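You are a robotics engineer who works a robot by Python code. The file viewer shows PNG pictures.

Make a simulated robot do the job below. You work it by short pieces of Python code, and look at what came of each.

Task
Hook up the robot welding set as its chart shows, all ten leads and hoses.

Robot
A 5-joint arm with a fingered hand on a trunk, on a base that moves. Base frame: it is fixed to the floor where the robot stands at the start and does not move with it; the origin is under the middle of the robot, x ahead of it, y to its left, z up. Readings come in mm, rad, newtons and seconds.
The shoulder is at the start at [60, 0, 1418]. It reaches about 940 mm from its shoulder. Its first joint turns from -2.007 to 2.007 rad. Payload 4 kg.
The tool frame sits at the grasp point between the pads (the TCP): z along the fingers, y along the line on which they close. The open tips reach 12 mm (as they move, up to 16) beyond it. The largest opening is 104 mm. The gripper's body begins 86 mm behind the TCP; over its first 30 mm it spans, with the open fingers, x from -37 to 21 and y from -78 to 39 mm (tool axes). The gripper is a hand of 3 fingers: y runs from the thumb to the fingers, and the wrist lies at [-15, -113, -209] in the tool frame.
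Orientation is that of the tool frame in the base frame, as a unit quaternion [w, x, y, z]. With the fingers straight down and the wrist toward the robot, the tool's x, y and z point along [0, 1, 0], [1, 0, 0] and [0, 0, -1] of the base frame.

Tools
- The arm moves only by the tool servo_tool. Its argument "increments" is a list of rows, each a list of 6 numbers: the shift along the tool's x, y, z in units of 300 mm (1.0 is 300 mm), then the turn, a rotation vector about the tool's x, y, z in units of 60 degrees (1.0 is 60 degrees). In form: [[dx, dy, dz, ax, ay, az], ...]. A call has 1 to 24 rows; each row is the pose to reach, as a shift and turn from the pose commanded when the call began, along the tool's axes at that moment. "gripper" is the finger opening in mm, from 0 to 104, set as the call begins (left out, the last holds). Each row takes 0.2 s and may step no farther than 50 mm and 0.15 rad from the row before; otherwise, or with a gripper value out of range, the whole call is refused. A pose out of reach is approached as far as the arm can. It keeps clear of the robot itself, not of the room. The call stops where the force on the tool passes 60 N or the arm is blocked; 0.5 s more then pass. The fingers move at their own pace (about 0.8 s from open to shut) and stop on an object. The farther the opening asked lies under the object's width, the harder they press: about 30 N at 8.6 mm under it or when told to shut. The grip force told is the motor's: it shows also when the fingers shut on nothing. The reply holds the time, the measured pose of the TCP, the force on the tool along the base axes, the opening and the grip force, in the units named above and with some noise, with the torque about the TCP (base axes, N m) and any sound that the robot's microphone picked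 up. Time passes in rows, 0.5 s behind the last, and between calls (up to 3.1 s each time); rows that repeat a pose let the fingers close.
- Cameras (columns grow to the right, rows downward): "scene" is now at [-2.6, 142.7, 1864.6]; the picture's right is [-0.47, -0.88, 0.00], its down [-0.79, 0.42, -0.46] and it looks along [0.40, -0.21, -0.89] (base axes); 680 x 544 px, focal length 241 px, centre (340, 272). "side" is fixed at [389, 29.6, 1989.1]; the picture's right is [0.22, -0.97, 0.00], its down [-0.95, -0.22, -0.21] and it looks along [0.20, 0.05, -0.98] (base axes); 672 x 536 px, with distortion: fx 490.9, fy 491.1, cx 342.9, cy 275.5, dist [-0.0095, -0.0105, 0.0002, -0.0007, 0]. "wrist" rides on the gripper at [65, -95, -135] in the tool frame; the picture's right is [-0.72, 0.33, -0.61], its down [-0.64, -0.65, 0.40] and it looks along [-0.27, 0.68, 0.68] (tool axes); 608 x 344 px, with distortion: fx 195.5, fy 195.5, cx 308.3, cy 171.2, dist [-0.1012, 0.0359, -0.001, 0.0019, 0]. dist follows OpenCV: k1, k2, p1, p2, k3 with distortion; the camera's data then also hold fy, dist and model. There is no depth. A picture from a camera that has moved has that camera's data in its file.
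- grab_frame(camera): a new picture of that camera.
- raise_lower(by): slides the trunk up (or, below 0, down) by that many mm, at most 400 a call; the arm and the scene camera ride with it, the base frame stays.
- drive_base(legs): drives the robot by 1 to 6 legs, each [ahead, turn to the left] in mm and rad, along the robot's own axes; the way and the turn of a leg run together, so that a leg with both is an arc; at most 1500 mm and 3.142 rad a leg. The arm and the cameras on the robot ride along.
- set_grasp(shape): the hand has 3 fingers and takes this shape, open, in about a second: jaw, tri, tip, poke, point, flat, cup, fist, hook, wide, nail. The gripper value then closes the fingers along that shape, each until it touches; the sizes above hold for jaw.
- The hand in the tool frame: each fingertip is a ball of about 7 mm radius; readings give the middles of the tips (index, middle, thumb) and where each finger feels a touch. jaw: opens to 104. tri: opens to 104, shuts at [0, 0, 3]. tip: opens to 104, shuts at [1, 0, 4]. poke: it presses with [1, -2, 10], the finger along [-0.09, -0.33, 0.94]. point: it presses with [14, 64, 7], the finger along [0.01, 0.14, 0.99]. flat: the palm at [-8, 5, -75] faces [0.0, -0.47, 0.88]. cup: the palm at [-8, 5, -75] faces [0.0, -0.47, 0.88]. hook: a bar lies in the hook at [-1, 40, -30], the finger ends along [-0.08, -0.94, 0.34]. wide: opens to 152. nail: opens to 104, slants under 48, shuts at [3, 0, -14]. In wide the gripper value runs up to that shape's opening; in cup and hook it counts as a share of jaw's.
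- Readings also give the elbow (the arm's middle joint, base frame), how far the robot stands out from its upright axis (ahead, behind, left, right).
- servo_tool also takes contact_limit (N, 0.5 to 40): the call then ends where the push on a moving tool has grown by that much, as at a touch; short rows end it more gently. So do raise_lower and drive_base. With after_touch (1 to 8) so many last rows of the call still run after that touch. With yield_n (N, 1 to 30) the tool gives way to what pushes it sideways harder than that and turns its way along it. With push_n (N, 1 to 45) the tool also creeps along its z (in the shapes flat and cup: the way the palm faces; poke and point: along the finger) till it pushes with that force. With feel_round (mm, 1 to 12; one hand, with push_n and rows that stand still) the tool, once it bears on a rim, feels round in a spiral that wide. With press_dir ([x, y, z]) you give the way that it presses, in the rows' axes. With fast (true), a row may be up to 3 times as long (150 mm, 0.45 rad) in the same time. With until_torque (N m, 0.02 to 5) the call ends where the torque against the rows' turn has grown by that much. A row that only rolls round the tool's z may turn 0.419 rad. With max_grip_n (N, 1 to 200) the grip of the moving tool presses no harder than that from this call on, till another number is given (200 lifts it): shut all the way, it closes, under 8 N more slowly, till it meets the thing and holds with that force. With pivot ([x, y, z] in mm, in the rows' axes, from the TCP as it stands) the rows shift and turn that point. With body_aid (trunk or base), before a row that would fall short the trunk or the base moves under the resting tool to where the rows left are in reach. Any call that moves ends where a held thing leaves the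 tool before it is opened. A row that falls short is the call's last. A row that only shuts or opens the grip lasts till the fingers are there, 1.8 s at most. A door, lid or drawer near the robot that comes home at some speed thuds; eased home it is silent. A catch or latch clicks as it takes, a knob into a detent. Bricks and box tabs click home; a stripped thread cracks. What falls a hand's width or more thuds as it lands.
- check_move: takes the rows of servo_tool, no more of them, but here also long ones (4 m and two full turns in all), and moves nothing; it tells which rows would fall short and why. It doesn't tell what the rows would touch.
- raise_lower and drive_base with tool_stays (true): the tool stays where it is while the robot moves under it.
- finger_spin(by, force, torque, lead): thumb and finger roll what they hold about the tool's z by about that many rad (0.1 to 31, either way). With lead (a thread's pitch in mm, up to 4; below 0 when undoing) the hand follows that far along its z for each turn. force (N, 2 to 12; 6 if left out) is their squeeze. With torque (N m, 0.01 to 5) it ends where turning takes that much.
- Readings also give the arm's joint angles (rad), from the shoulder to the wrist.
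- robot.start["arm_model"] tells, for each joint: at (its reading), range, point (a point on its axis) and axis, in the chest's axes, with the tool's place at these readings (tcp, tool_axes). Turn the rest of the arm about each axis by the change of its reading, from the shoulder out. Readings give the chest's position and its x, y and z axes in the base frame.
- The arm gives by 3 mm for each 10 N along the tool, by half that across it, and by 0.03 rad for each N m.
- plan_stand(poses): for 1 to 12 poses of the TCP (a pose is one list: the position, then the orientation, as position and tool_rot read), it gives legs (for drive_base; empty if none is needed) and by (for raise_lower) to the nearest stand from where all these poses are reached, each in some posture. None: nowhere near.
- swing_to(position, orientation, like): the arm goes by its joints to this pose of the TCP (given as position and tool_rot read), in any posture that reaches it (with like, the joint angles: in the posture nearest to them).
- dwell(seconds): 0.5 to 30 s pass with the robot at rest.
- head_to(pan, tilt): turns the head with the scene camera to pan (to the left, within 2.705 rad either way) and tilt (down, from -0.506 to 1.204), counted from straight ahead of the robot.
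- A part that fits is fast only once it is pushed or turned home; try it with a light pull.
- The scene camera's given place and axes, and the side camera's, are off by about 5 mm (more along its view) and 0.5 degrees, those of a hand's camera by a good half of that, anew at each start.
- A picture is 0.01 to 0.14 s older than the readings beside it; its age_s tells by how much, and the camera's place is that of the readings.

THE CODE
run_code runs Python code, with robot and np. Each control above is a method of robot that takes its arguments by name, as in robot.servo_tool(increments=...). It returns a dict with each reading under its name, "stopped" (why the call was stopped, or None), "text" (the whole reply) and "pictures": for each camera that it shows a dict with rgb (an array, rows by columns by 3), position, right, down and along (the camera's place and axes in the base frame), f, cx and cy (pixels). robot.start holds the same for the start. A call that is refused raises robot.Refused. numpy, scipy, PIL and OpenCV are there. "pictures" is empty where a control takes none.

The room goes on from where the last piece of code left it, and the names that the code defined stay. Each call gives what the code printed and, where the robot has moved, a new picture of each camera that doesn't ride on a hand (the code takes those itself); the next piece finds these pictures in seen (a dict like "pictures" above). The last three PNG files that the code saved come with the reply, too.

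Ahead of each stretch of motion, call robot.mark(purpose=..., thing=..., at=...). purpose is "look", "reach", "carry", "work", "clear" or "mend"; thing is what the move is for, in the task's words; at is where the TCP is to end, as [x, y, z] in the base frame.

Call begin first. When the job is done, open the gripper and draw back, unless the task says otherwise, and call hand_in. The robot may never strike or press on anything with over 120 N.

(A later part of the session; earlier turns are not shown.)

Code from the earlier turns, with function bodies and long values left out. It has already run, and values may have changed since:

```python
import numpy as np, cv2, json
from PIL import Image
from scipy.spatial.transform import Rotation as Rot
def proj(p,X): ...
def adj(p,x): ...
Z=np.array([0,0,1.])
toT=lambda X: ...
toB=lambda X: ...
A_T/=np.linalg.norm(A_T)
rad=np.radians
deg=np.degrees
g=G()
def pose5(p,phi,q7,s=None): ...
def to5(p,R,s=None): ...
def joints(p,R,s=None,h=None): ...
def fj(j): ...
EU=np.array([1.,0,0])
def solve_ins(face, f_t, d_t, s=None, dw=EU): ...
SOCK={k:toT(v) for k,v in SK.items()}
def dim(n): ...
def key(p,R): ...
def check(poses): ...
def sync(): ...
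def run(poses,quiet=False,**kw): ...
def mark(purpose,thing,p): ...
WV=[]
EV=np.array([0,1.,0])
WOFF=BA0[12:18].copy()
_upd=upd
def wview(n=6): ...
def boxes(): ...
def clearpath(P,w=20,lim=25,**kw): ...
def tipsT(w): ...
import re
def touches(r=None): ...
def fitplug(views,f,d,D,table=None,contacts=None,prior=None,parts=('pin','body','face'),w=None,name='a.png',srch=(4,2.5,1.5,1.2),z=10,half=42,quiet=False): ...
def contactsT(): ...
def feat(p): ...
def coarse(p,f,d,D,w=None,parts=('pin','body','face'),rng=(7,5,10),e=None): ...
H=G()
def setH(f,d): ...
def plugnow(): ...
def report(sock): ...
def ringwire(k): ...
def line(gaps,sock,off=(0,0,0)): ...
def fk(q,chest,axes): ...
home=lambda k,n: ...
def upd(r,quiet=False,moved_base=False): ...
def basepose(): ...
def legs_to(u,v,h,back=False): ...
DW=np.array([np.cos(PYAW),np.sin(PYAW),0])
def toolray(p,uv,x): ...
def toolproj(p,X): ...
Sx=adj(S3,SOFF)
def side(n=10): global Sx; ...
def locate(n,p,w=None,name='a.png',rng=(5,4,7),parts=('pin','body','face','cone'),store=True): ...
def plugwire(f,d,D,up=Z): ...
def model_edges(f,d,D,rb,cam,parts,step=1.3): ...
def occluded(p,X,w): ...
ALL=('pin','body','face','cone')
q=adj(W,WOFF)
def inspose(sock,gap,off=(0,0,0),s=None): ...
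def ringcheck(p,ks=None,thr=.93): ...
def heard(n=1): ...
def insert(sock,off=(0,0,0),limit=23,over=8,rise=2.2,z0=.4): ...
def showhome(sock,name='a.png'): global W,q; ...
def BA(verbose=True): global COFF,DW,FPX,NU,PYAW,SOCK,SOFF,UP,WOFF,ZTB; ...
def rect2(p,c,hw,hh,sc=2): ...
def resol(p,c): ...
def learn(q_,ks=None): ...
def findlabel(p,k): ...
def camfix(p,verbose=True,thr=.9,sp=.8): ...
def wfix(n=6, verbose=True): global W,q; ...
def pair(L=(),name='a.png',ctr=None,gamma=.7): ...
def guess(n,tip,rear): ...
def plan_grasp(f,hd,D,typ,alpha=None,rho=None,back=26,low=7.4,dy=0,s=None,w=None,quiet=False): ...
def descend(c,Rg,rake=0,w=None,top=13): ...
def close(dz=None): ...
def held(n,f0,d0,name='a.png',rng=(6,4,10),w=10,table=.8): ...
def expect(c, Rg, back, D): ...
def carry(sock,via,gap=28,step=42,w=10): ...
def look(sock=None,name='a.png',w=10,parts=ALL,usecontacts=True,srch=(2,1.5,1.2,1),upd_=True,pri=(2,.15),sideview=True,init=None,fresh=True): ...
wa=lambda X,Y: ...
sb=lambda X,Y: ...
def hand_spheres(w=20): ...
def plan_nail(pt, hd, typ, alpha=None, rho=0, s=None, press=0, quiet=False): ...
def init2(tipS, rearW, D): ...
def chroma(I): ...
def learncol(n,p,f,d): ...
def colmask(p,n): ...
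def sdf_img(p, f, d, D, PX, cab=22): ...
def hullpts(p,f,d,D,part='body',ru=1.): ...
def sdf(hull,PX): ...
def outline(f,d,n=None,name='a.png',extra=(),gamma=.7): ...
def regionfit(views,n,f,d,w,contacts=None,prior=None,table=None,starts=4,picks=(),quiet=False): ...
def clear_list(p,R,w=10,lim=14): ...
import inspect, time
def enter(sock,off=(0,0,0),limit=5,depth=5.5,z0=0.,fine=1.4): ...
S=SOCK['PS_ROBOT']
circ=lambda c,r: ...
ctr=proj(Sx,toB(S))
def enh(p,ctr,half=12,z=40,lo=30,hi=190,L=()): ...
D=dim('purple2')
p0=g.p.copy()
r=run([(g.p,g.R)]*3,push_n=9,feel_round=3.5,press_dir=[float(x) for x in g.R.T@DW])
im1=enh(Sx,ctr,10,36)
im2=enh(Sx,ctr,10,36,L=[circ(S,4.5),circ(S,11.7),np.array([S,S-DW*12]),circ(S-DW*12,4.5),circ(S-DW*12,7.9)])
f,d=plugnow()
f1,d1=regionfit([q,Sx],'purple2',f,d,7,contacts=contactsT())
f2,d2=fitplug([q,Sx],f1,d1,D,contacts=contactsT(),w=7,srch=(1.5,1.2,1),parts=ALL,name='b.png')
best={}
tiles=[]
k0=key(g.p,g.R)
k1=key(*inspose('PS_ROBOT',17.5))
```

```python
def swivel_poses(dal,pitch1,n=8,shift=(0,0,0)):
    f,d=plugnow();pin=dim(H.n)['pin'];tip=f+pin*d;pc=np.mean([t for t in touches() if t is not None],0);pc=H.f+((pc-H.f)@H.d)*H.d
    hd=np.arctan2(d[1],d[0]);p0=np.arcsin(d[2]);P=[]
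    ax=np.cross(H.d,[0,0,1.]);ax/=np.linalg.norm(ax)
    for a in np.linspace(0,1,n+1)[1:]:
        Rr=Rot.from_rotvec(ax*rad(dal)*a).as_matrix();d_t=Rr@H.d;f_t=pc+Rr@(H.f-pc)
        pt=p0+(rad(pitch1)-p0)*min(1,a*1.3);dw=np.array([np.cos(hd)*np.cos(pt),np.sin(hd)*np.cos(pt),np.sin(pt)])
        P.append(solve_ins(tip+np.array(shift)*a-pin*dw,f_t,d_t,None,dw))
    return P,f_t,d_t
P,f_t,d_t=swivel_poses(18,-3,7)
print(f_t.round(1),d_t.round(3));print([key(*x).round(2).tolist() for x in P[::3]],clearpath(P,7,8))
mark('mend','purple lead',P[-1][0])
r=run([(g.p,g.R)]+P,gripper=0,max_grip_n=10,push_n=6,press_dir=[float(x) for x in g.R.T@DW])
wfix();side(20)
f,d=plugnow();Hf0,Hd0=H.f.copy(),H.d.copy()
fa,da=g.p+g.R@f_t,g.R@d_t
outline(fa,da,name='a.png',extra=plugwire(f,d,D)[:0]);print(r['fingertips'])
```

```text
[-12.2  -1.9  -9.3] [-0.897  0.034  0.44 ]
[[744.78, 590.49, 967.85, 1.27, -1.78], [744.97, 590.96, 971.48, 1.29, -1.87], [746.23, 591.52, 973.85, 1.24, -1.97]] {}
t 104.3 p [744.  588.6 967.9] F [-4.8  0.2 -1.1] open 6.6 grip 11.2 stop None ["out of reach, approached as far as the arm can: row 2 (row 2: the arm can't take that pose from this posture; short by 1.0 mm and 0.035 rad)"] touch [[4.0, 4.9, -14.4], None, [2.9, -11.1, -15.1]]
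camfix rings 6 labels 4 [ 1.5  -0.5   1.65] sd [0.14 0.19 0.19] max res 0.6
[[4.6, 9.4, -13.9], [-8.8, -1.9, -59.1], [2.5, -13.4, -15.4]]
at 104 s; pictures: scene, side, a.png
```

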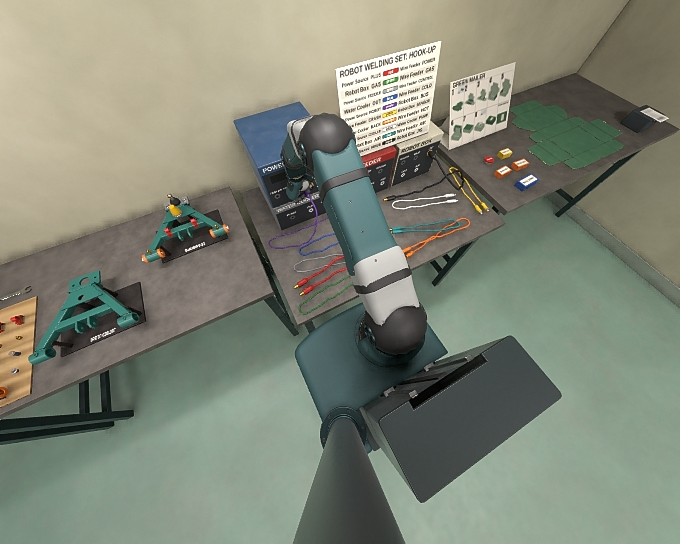

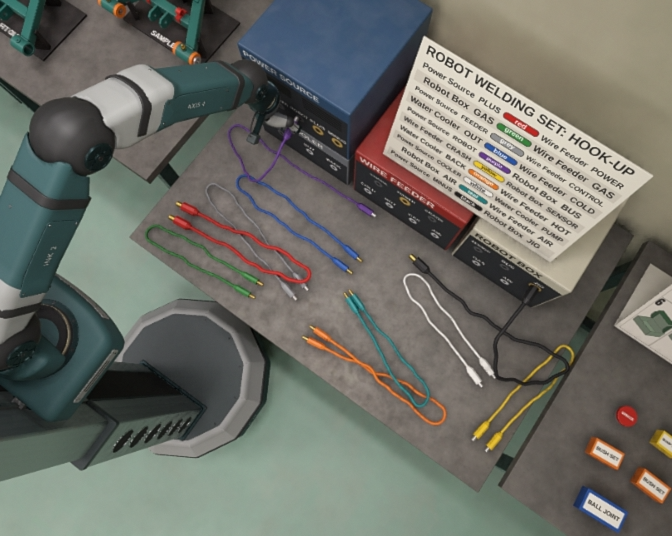

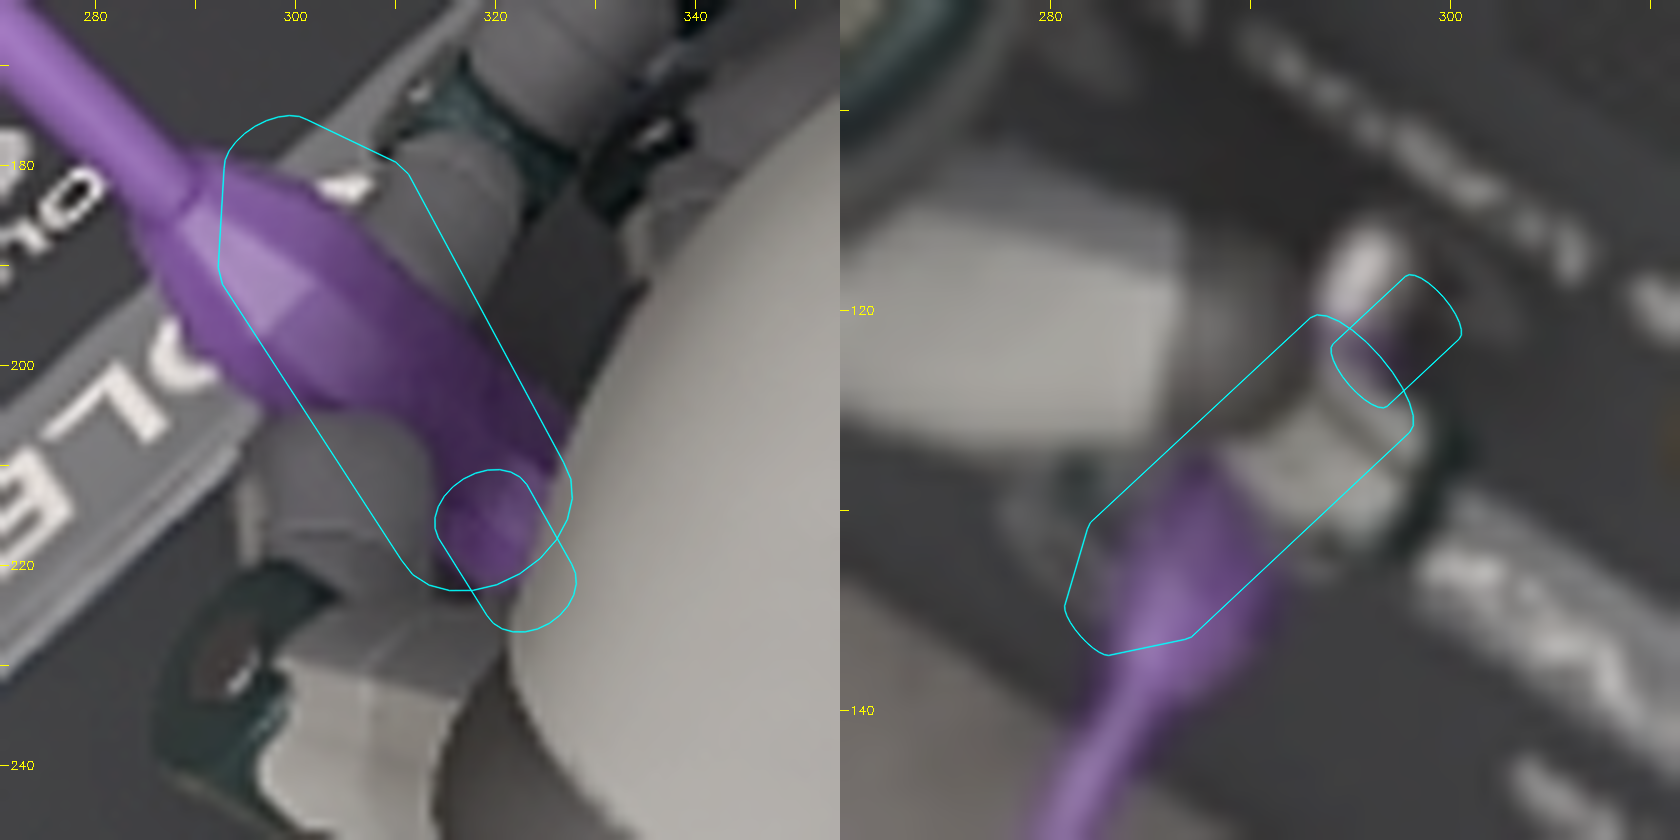

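```python
print(r['text'])
f,d=plugnow()
f1,d1=coarse(q,f,d,D,7,ALL,(4,3,10),e=np.cross(d,f-toT(q['position'])))
f2,d2=fitplug([q,Sx],f1,d1,D,contacts=contactsT(),w=7,srch=(2,1.5,1.2,1),parts=ALL,name='b.png')
print((f2+12*d2-S).round(1));setH(f2,d2);print(H.f.round(1),H.d.round(3))
print(robot.check_move(increments=[[0]*6])['text'])
print('e now',deg(to5(g.p,g.R)[2]))
j=joints(g.p,g.R);n_=np.array([-np.sin(j['psi']),np.cos(j['psi']),0]);ax=np.cross(g.R@A_T,n_)
for a in(-3,-2,-1,-.5,.5,1,2,3):
    print(a,robot.check_move(increments=[[0,0,0]+[float(x) for x in g.R.T@ax*a/60]])['text'][:150])
print(g.R.round(2))
```

```text
t: 104.3
position: [910.2, 262.9, 967.1]
tool_rot: [0.1, 0.159, 0.916, -0.355]
ft_force: [-4.4, 2.0, -1.1]
wrist_torque: [-0.03, -0.06, 0.04]
gripper_width: 6.6
finger_force: 11.2
shape: nail
fingertips: [[4.6, 9.4, -13.9], [-8.8, -1.9, -59.1], [2.5, -13.4, -15.4]]
touch: [[4.0, 4.9, -14.4], -, [2.9, -11.1, -15.1]]
joint angles: [0.054, 0.941, 0.0, 1.382, 0.0, 0.513, -1.758]
elbow: [611.3, 441.5, 1410.8]
out of reach, approached as far as the arm can: row 2 (row 2: the arm can't take that pose from this posture; short by 1.0 mm and 0.035 rad)
joints allow a turn about the tool's z of: [0.0, 0.0]
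trunk travel left (down, up): [-753.0, 237.0]
robot x, y, heading: [288.4, 588.9, -0.373]
stands out: [716.0, 286.0, 326.0, 326.0]
chest position: [287.3, 586.9, 1239.9]
chest axes: [[0.9311, -0.3649, 0.0004], [0.3649, 0.9311, 0.0], [-0.0004, 0.0001, 1.0]]
head pan, tilt: [-0.489, 1.098]
face [752.6 599.  983.6] heading 7.0 pitch 10.3 rb 8.0 n [30, 33] rms 0.82 sd [0.5 0.3 1.2 0.6 2.4 0.1]
[-2.7  6.5  1.7]
[-13.1  -2.9 -15. ] [-0.992  0.052  0.114]
every row is in reach
fingertips at the last pose, as now bent (base frame): [[910.0, 279.0, 971.0], [916.0, 298.0, 1015.0], [904.0, 264.0, 985.0]]
e now -0.07421358444372073
-3 every row is in reach
fingertips at the last pose, as now bent (base frame): [[911.0, 279.0, 970.0], [917.0, 300.0, 1013.0], [904.0, 265.0, 985.0]]
-2 every row is in reach
fingertips at the last pose, as now bent (base frame): [[910.0, 279.0, 970.0], [917.0, 300.0, 1013.0], [904.0, 264.0, 985.0]]
-1 every row is in reach
fingertips at the last pose, as now bent (base frame): [[910.0, 279.0, 970.0], [916.0, 299.0, 1014.0], [904.0, 264.0, 985.0]]
-0.5 every row is in reach
fingertips at the last pose, as now bent (base frame): [[910.0, 279.0, 970.0], [916.0, 299.0, 1014.0], [904.0, 264.0, 985.0]]
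0.5 every row is in reach
fingertips at the last pose, as now bent (base frame): [[910.0, 279.0, 971.0], [916.0, 298.0, 1015.0], [904.0, 263.0, 985.0]]
1 every row is in reach
fingertips at the last pose, as now bent (base frame): [[910.0, 279.0, 971.0], [915.0, 298.0, 1015.0], [904.0, 263.0, 985.0]]
2 every row is in reach
fingertips at the last pose, as now bent (base frame): [[910.0, 279.0, 971.0], [915.0, 297.0, 1016.0], [904.0, 263.0, 985.0]]
3 would fall short: row 1 (row 1: the arm can't take that pose from this posture; short by 0.0 mm and 0.07 rad; no clear posture reaches the last pose f
[[-0.94  0.07  0.32]
 [-0.15  0.78 -0.6 ]
 [-0.3  -0.62 -0.73]]
at 104 s; pictures: scene, side, b.png
```

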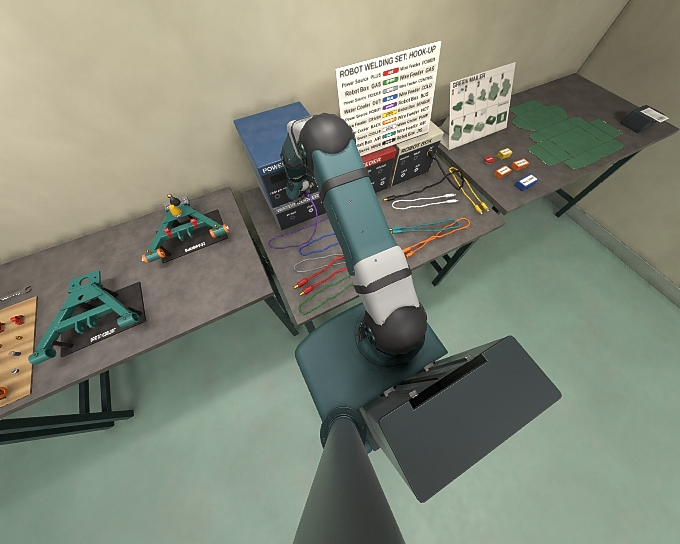

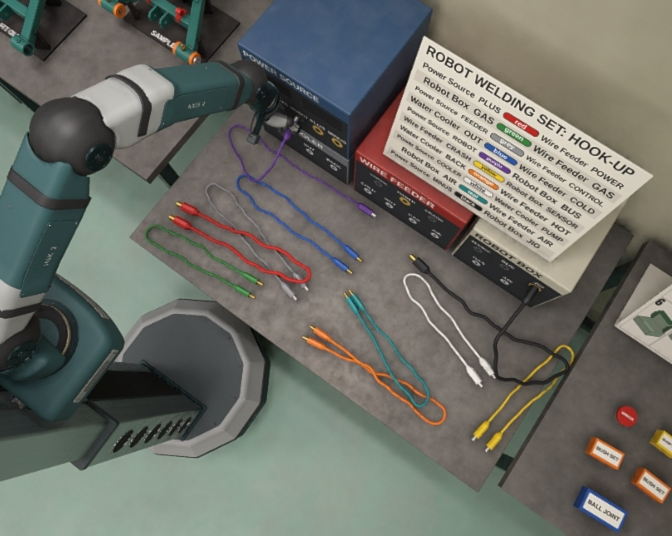

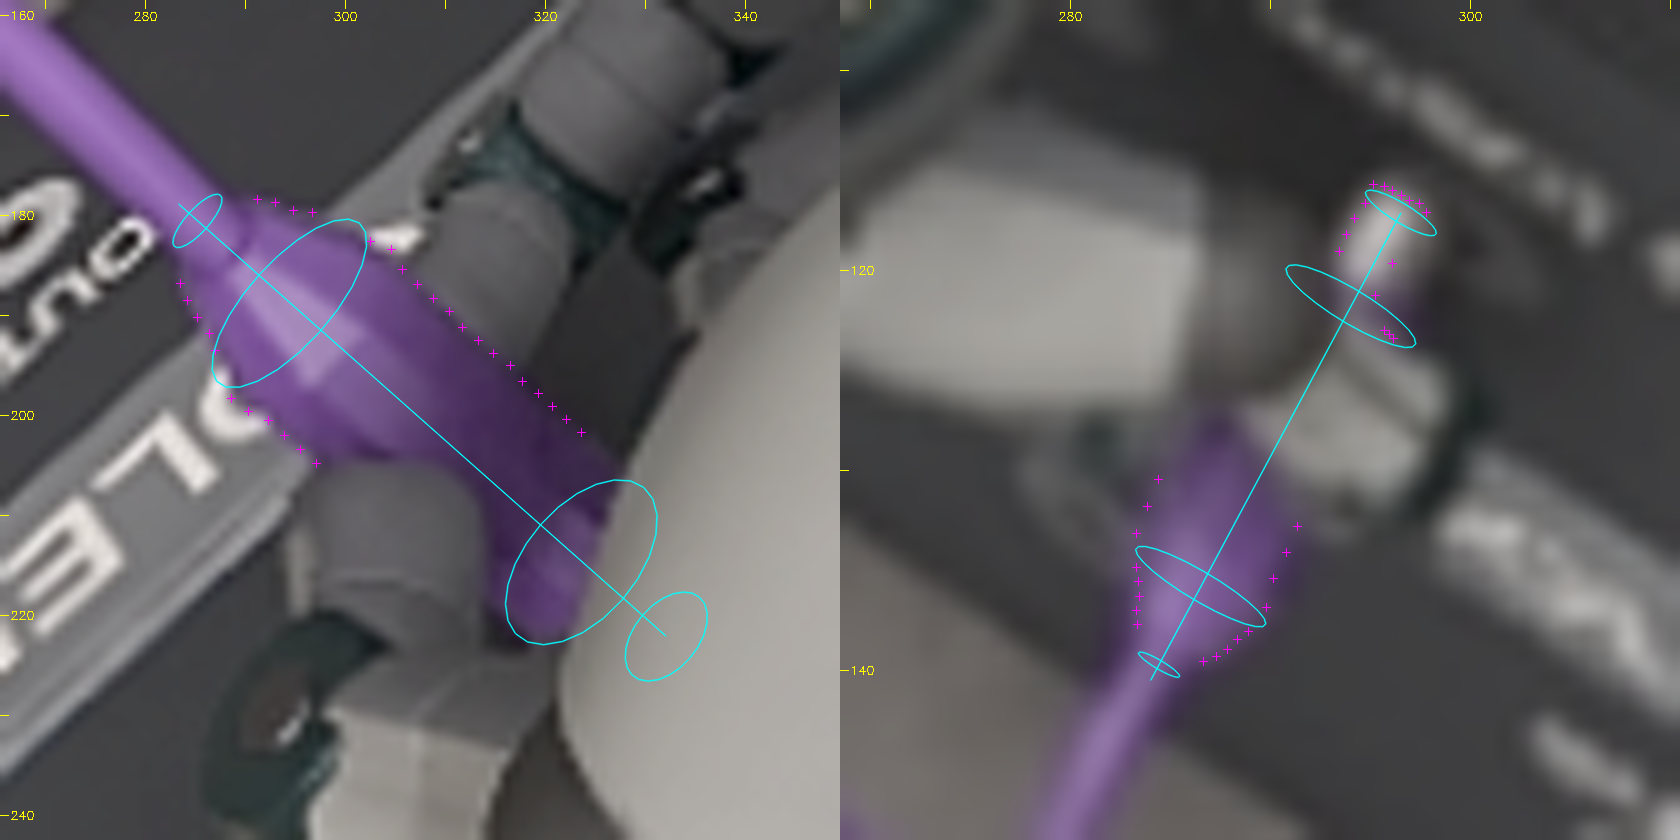

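```python
def ctips(row):
    t=robot.check_move(increments=[[float(x) for x in row]])['text']
    m=re.search(r'fingertips at the last pose[^:]*: (\[\[.*?\]\])',t)
    return None if m is None else toT(np.array(eval(m.group(1))))
t0=time.time()
print(ctips([0]*6),ctips([3,0,0,0,0,0]),time.time()-t0)
print(robot.check_move(increments=[[3.,0,0,0,0,0]])['text'])
print(g.p+np.array(g.r['fingertips'])@g.R.T)
sync();print(check(P))
```

```text
[[ 736.654  602.729  971.   ]
 [ 735.015  622.586 1015.   ]
 [ 736.779  586.574  985.   ]] [[-112.083  469.513  704.   ]
 [-114.647  488.992  748.   ]
 [-112.505  452.054  719.   ]] 0.5212273597717285
would fall short: row 1 (row 1: the arm can't take that pose from this posture; short by 663.0 mm and 0.035 rad; no clear posture reaches the last pose from here; with body_aid the robot looks for a place from which the rows are in reach)
fingertips at the last pose, as now bent (base frame): [[74.0, 477.0, 704.0], [79.0, 496.0, 748.0], [67.0, 461.0, 719.0]]
[[ 737.072  605.328  970.016]
 [ 734.293  625.825 1013.862]
 [ 736.959  588.713  985.84 ]]
every row is in reach
fingertips at the last pose, as now bent (base frame): [[908.0, 279.0, 976.0], [910.0, 302.0, 1019.0], [905.0, 264.0, 992.0]]
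at 104 s; pictures: scene, side
```

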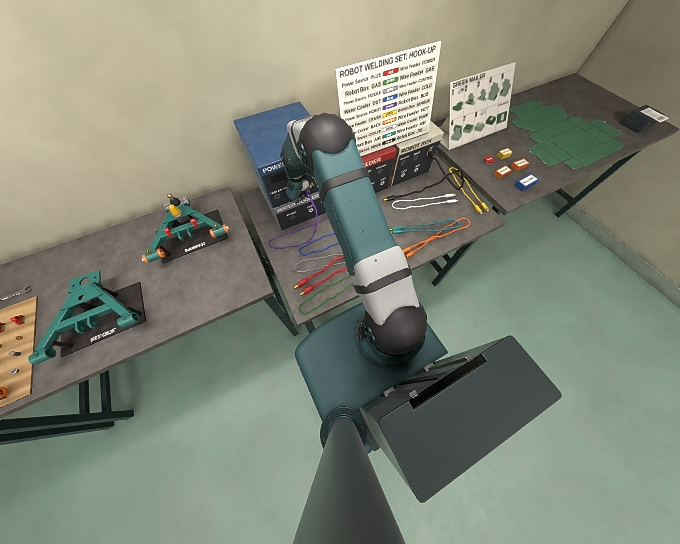

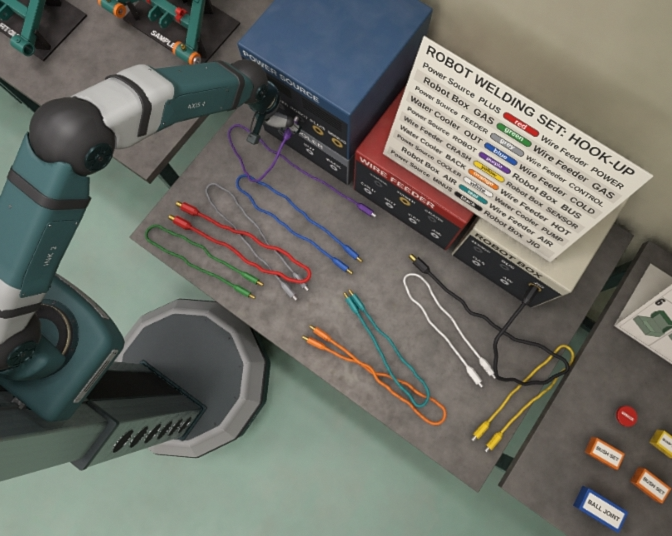

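```python
def cmdpose():
    L=3000.;out=[];cols=[]
    for i,rv in enumerate(([0,0,0],[3,0,0],[0,3,0],[0,0,3])):
        sh=np.zeros(3)
        if i<3:sh[i]=L/300
        else:sh[:]=(.37,.23,.11)
        a=ctips(np.r_[sh,rv]).mean(0);b=ctips(np.r_[-sh,rv]).mean(0);out.append((a+b)/2)
        if i<3:cols.append((a-b)/2/L)
    U_,_,V_=np.linalg.svd(np.array(cols).T)
    return np.mean(out,0),U_@V_
t0=time.time();cp,cR=cmdpose();print(time.time()-t0)
print(cp.round(2),g.p.round(2),toT(g.r['position']).round(1),deg(Rot.from_matrix(g.R@cR.T).as_rotvec()).round(2),'e',deg(to5(cp,cR)[2]))
print(key(cp,cR).round(3),key(g.p,g.R).round(3),g.s,toT(g.r['chest position']))
cp2,cR2=cmdpose();print((cp2-cp).round(2))
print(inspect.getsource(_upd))
```

```text
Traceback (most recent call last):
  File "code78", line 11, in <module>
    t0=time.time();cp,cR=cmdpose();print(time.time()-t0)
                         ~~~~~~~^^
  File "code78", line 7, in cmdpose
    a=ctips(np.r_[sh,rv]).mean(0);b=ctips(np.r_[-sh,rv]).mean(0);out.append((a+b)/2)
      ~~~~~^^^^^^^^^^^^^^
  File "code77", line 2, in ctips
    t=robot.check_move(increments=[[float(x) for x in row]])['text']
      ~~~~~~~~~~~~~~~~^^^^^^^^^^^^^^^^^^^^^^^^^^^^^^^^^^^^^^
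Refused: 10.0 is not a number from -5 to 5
at 104 s; pictures: none, as the robot has not moved
```

```python
def cmdpose():
    L=1450.;out=[];cols=[]
    for i,rv in enumerate(([0,0,0],[3,0,0],[0,3,0],[0,0,3])):
        sh=np.zeros(3)
        if i<3:sh[i]=L/300
        else:sh[:]=(.37,.23,.11)
        a=ctips(np.r_[sh,rv]).mean(0);b=ctips(np.r_[-sh,rv]).mean(0);out.append((a+b)/2)
        if i<3:cols.append((a-b)/2/L)
    U_,_,V_=np.linalg.svd(np.array(cols).T)
    return np.mean(out,0),U_@V_
t0=time.time();cp,cR=cmdpose();print(time.time()-t0)
print(cp.round(2),g.p.round(2),toT(g.r['position']).round(1),deg(Rot.from_matrix(g.R@cR.T).as_rotvec()).round(2),'e',deg(to5(cp,cR)[2]))
print(key(cp,cR).round(3),key(g.p,g.R).round(3),g.s,toT(g.r['chest position']))
cp2,cR2=cmdpose();print((cp2-cp).round(2))
```

```text
5.250722885131836
[745.5  588.03 967.25] [745.25 590.25 967.08] [742.9 587.9 967.1] [-0.67 -0.08 -0.19] e 0.7685731916244989
[745.503 588.026 967.25    1.267  -1.763] [745.246 590.252 967.081   1.265  -1.755] [ 103.146  651.564 1239.924] [  43.738  651.981 1239.9  ]
[0. 0. 0.]
at 104 s; pictures: scene, side
```

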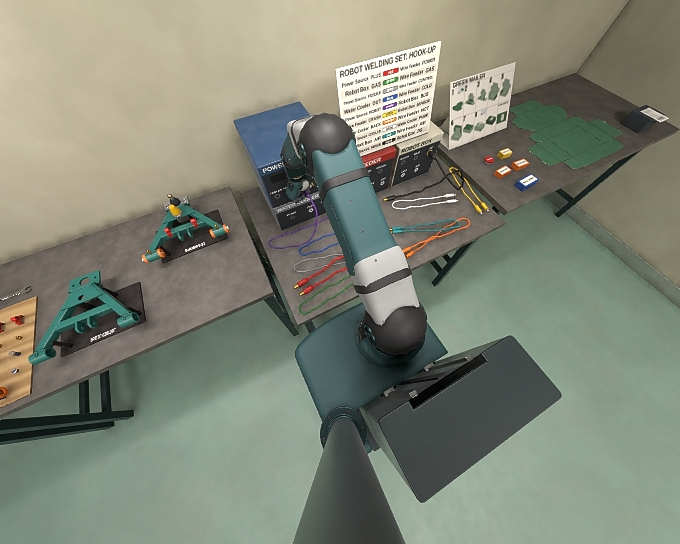

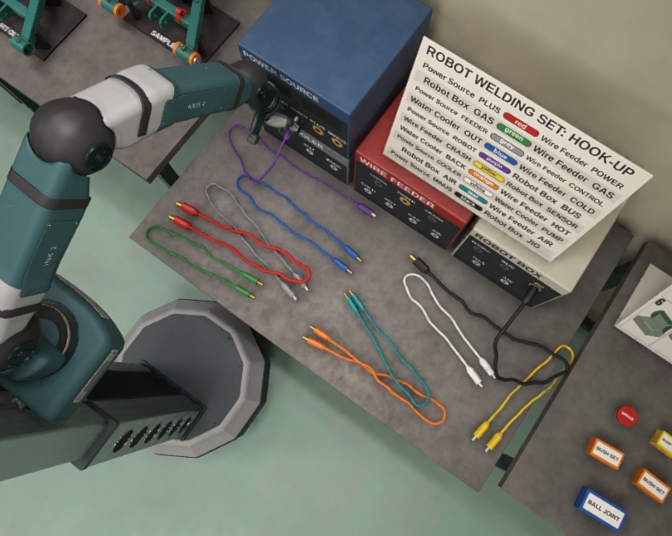

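```python
g.off=np.array([2.,2.3,-.1])
def sync2(free=False):
    cp,cR=cmdpose()
    if free:g.off=g.p-cp
    g.cp,g.cR=cp+g.off,cR
    return g.p-g.cp
print('deflection',sync2().round(1))
R0=g.R.copy();k0=key(g.cp,g.R);f0,d0=plugnow();tip0=f0+12*d0
P=[]
for a in np.linspace(0,1,8)[1:]:
    p_=g.cp+np.array([.9*min(1,a*3),6.3*a,8*a]);P.append((p_,pose5(p_,k0[3],k0[4])))
mark('mend','purple lead',P[-1][0])
r=run(P)
wfix();side(20)
pc=np.mean(contactsT(),0);d=(tip0-pc)/np.linalg.norm(tip0-pc);f=tip0-12*d
f1,d1=coarse(q,f,d,D,7,ALL,(4,3,14),e=np.cross(d,f-toT(q['position'])))
f2,d2=fitplug([q,Sx],f1,d1,D,contacts=contactsT(),w=7,srch=(2,1.5,1.2,1),parts=ALL,name='b.png')
print((f2+12*d2-S).round(1),g.R.T@d2,r['fingertips'])
```

```text
deflection [-2.3 -0.1 -0.1]
t 106.2 p [744.6 594.  975.4] F [-6.5 -0.4 -1.9] open 7.0 grip 9.7 stop None [] touch [[3.5, 5.9, -13.9], None, [3.9, -11.5, -14.9]]
   off [-3.8 -2.6  0.2] [-0.08  0.08  0.03]
camfix rings 7 labels 6 [ 1.46 -0.44  1.07] sd [0.14 0.17 0.16] max res 1.0
face [754.2 601.7 988.9] heading -0.6 pitch 4.5 rb 8.0 n [32, 32] rms 0.57 sd [0.4 0.3 1.  0.6 1.9 0.1]
[-0.9  7.7  5.7] [-0.961  0.004  0.277] [[3.8, 8.9, -13.7], [-8.8, -1.9, -59.1], [3.7, -13.3, -15.2]]
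at 106 s; pictures: scene, side, b.png
```

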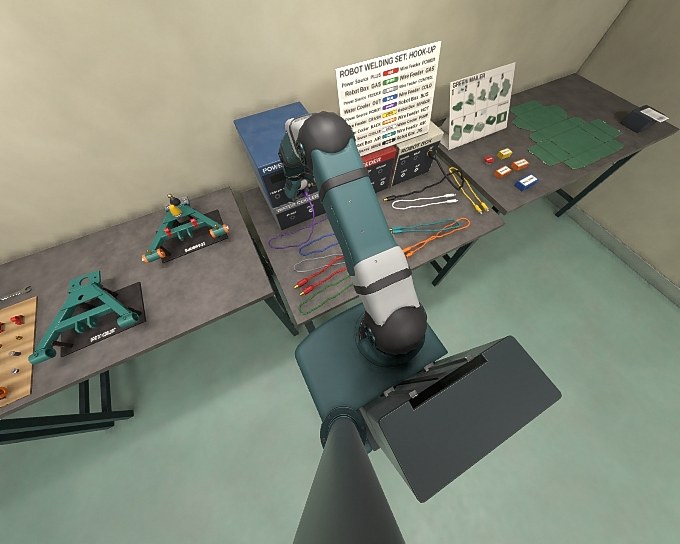

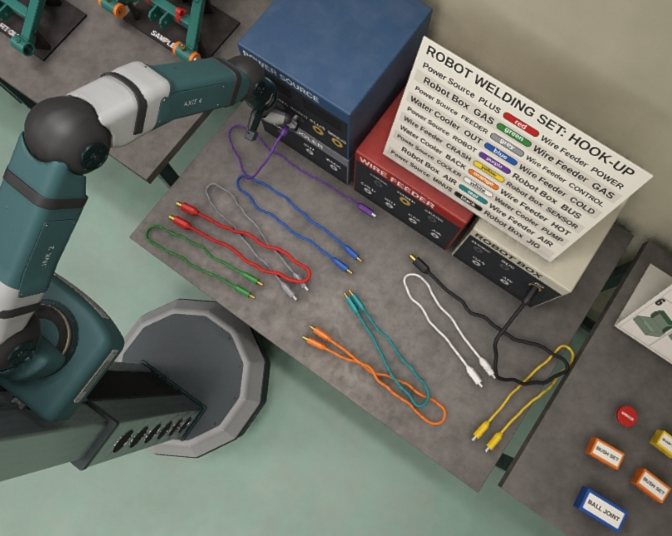

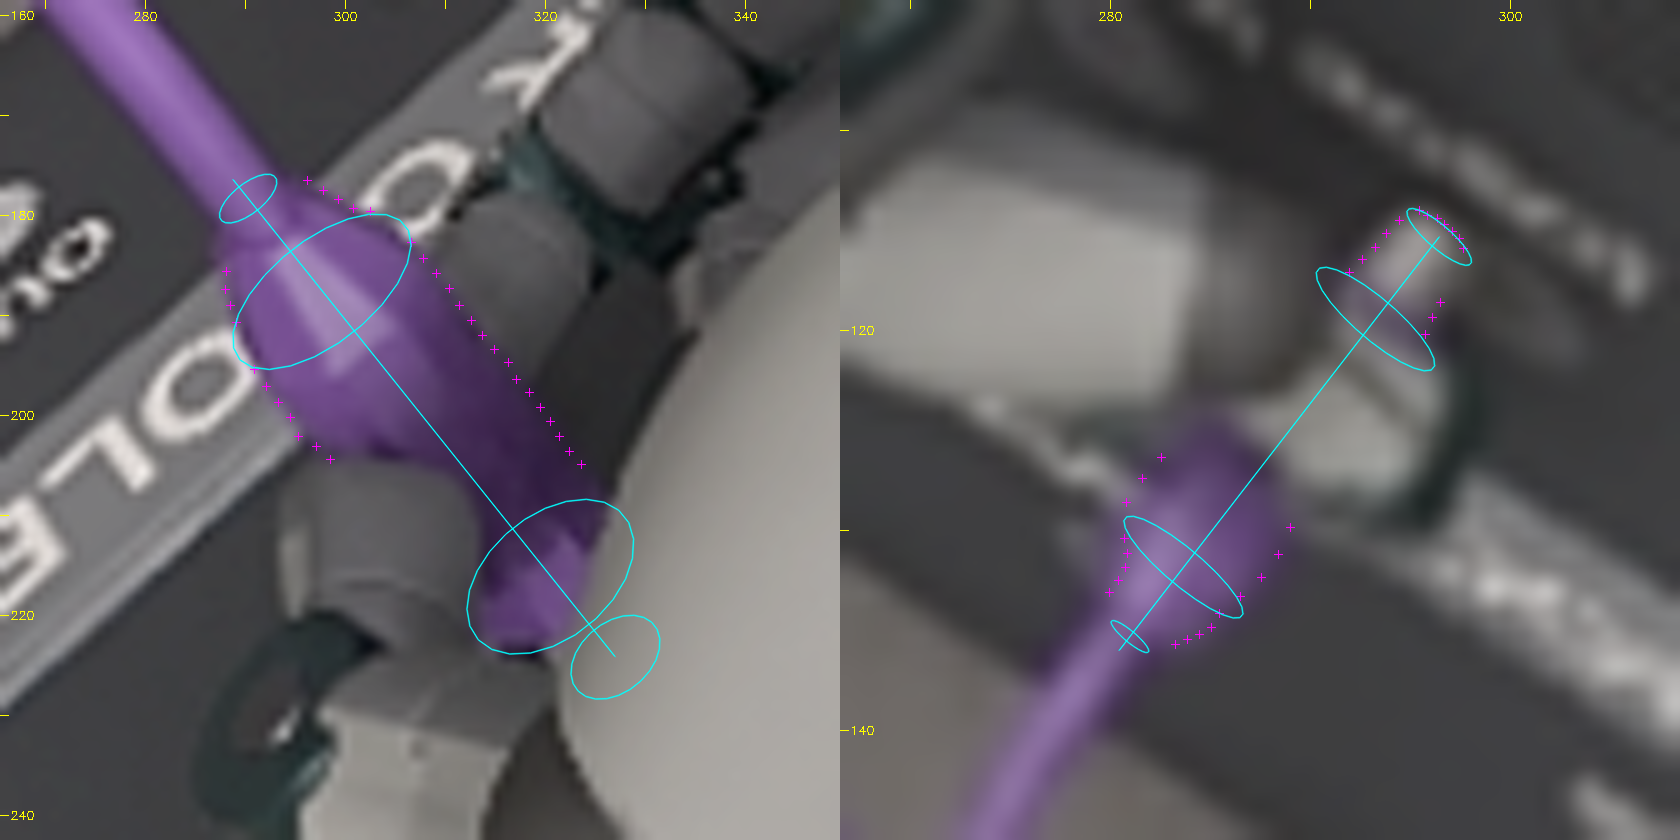

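```python
setH(f2,d2);defl=g.p-g.cp;print(defl.round(1),H.f.round(1))
P,f_t,d_t=swivel_poses(11,0,7)
P=[(p_-defl+EU*.7*min(1,(i+1)/2),R_) for i,(p_,R_) in enumerate(P)];P=[(p_,pose5(p_,*key(p_,R_)[3:])) for p_,R_ in P]
print([key(*x).round(2).tolist() for x in P[::3]])
tip0=f2+12*d2
mark('mend','purple lead',P[-1][0])
r=run(P)
wfix();side(20)
pc=np.mean(contactsT(),0);d=(tip0-pc)/np.linalg.norm(tip0-pc);f=tip0-12*d
f1,d1=coarse(q,f,d,D,7,ALL,(4,3,14),e=np.cross(d,f-toT(q['position'])))
f2,d2=fitplug([q,Sx],f1,d1,D,contacts=contactsT(),w=7,srch=(2,1.5,1.2,1),parts=ALL,name='b.png')
print((f2+12*d2-S).round(1),g.R.T@d2,r['fingertips'])
```

```text
[-2.8 -1.1 -0.1] [-13.2  -3.2 -10.9]
[[748.91, 596.71, 975.66, 1.26, -1.77], [749.77, 596.96, 977.22, 1.24, -1.83], [750.58, 597.23, 978.34, 1.2, -1.88]]
t 108.2 p [748.5 595.6 978.3] F [-6.4  0.6 -1.7] open 6.6 grip 10.6 stop None [] touch [[3.8, 4.5, -14.0], None, [4.2, -11.2, -15.2]]
   off [-2.1 -1.7 -0.1] [-0.16  0.04  0.28]
camfix rings 8 labels 6 [ 1.13 -1.43 -0.96] sd [0.11 0.19 0.15] max res 1.1
face [754.1 603.  991.9] heading 0.4 pitch 4.7 rb 8.0 n [31, 31] rms 0.48 sd [0.4 0.3 0.8 0.6 1.8 0.1]
[-0.9  9.1  8.8] [-0.919 -0.039  0.391] [[3.8, 8.9, -13.7], [-8.8, -1.9, -59.1], [3.7, -13.3, -15.2]]
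at 108 s; pictures: scene, side, b.png
```

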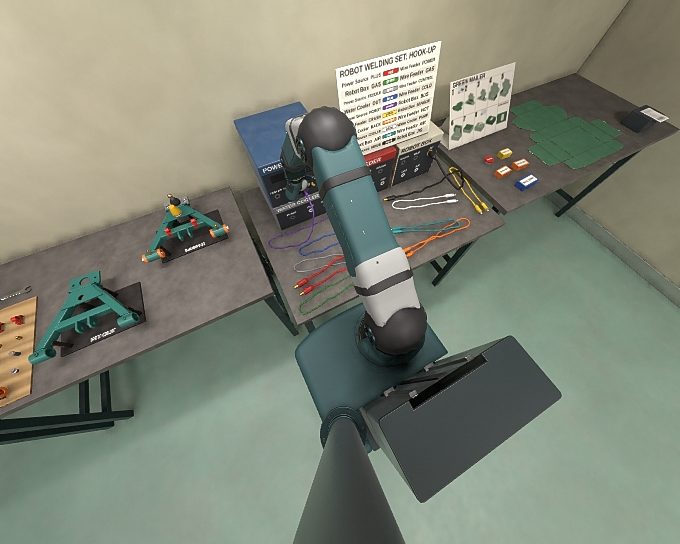

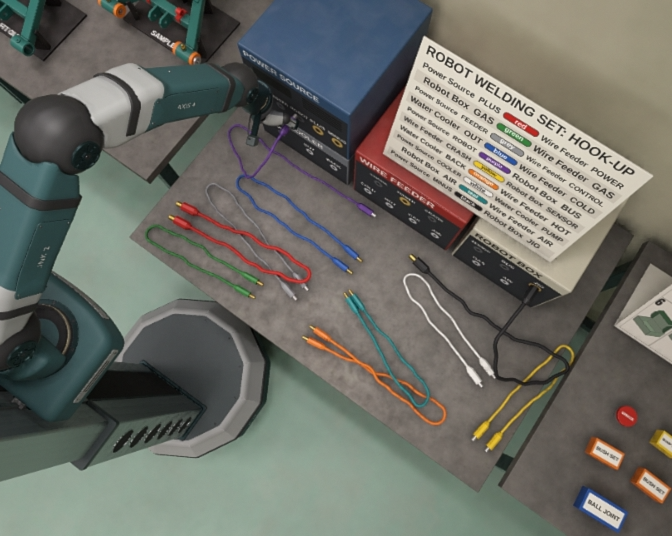

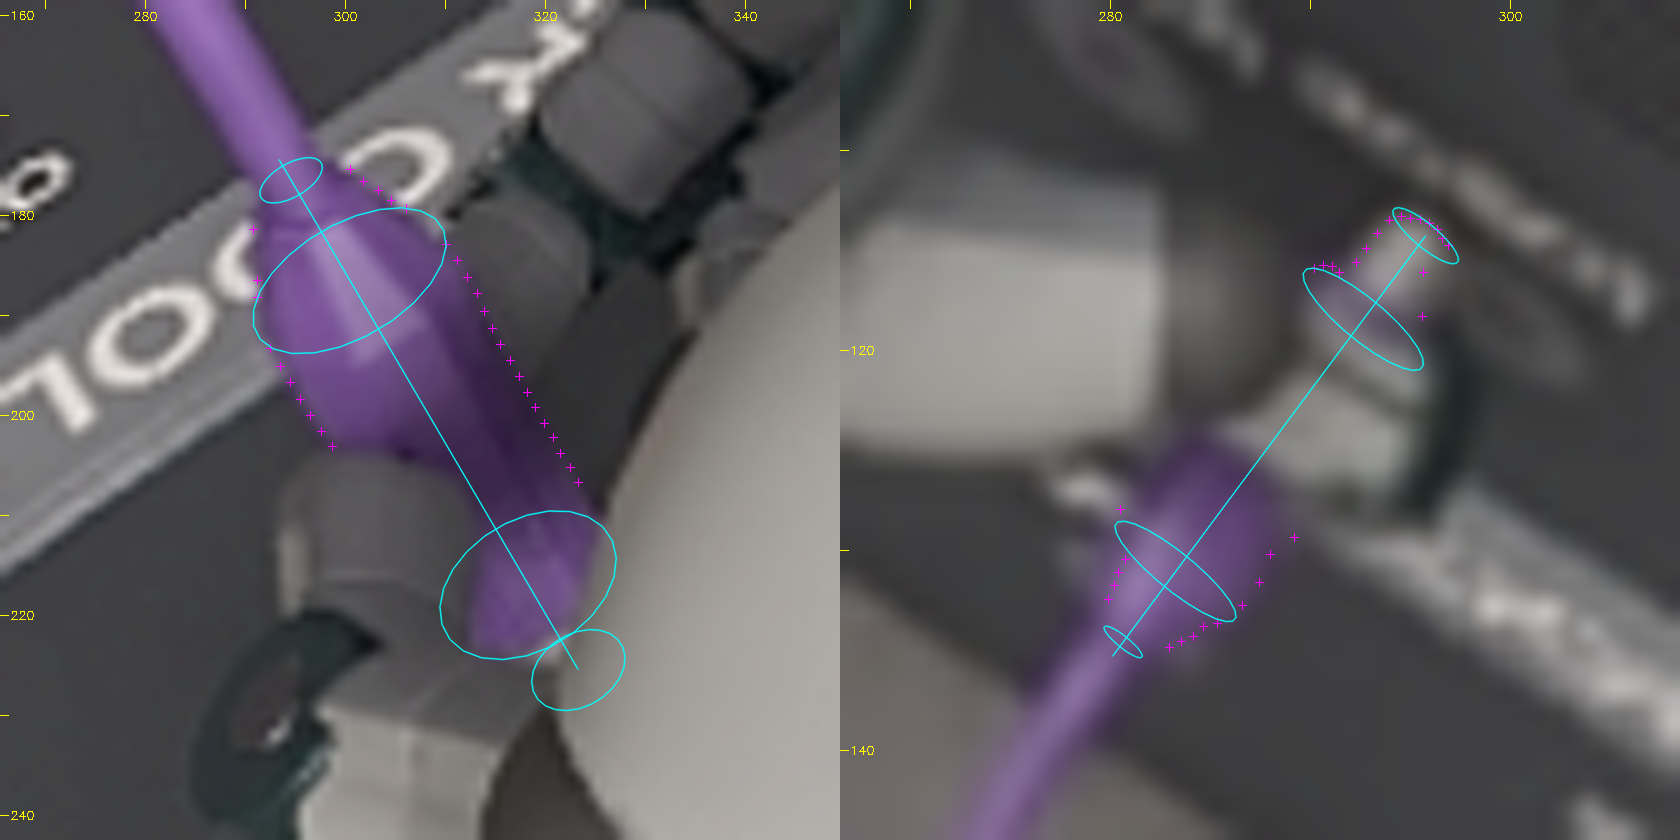

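```python
setH(f2,d2);H.tilt=0;print(H.f.round(1),H.d.round(3),'defl',(g.p-g.cp).round(1))
p_,R_=inspose('PS_ROBOT',0);print(fj(joints(p_,R_)),clear_list(p_,R_,7,6))
k0=key(g.cp,g.cR);k1=key(*inspose('PS_ROBOT',15.5))
ks=[k0+[-1.5,-.3,0,0,0],k0+[-4.5,-.8,0,0,0]]
a=ks[-1];ks+=[a+(k1-a)*np.array([u_,t,t,t,t]) for u_,t in((.8,.25),(1,.6),(1,.88),(1,1))]
P=[(k[:3],pose5(k[:3],k[3],k[4])) for k in ks]
mark('mend','purple lead',P[-1][0])
r=run(P,gripper=0,max_grip_n=200)
wfix();side(30);print('defl',(g.p-g.cp).round(1))
f,d=plugnow()
f2,d2=fitplug([q,Sx],f,d,D,contacts=contactsT(),w=7,srch=(2,1.5,1.2,1),parts=ALL,name='b.png')
print((f2+12*d2-S).round(1),g.R.T@d2,r['fingertips'])
im1=enh(Sx,ctr,10,36);im2=enh(Sx,ctr,10,36,L=[circ(S,4.5),circ(S,11.7),np.array([S,S-DW*15]),circ(S-DW*15,4.5),circ(S-DW*15,7.9)])
Image.fromarray(np.hstack([im1,im2])).save('a.png')
```

```text
[-12.2  -3.9  -9.1] [-0.919 -0.039  0.391] defl [-3.2 -0.1  0.7]
D594 r593 radial-2 j1 -3 j2 0.97 j4 1.32 j6 0.56 roll-109 pitch73 [(9, [-8.0, 1.0, -34.0], np.float64(5.1)), (10, [-9.0, 12.0, -31.0], np.float64(3.9)), (11, [-11.0, 25.0, -32.0], np.float64(2.5)), (18, [2.0, -32.0, -20.0], np.float64(5.9)), (28, [-15.0, -44.0, -117.0], np.float64(4.3))]
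t 109.7 p [742.  586.3 973. ] F [ 0.3 -0.5  0.1] open 6.3 grip 13.4 stop None [] touch [[4.8, 5.4, -14.1], None, [1.6, -11.2, -14.8]]
   off [-1.7 -1.8  1.3] [-0.02 -0.17  0.04]
camfix rings 9 labels 4 [ 1.48 -0.37  0.89] sd [0.11 0.16 0.14] max res 1.0
defl [-1.  -0.2  1. ]
face [750.3 597.2 986.4] heading 9.0 pitch 1.7 rb 7.9 n [32, 31] rms 0.51 sd [0.4 0.3 0.9 0.5 1.5 0.1]
[-4.8  5.1  2.6] [-0.959  0.061  0.278] [[3.8, 8.9, -13.7], [-9.0, -1.9, -60.2], [1.5, -13.1, -15.0]]
at 110 s; pictures: scene, side, b.png, a.png
```

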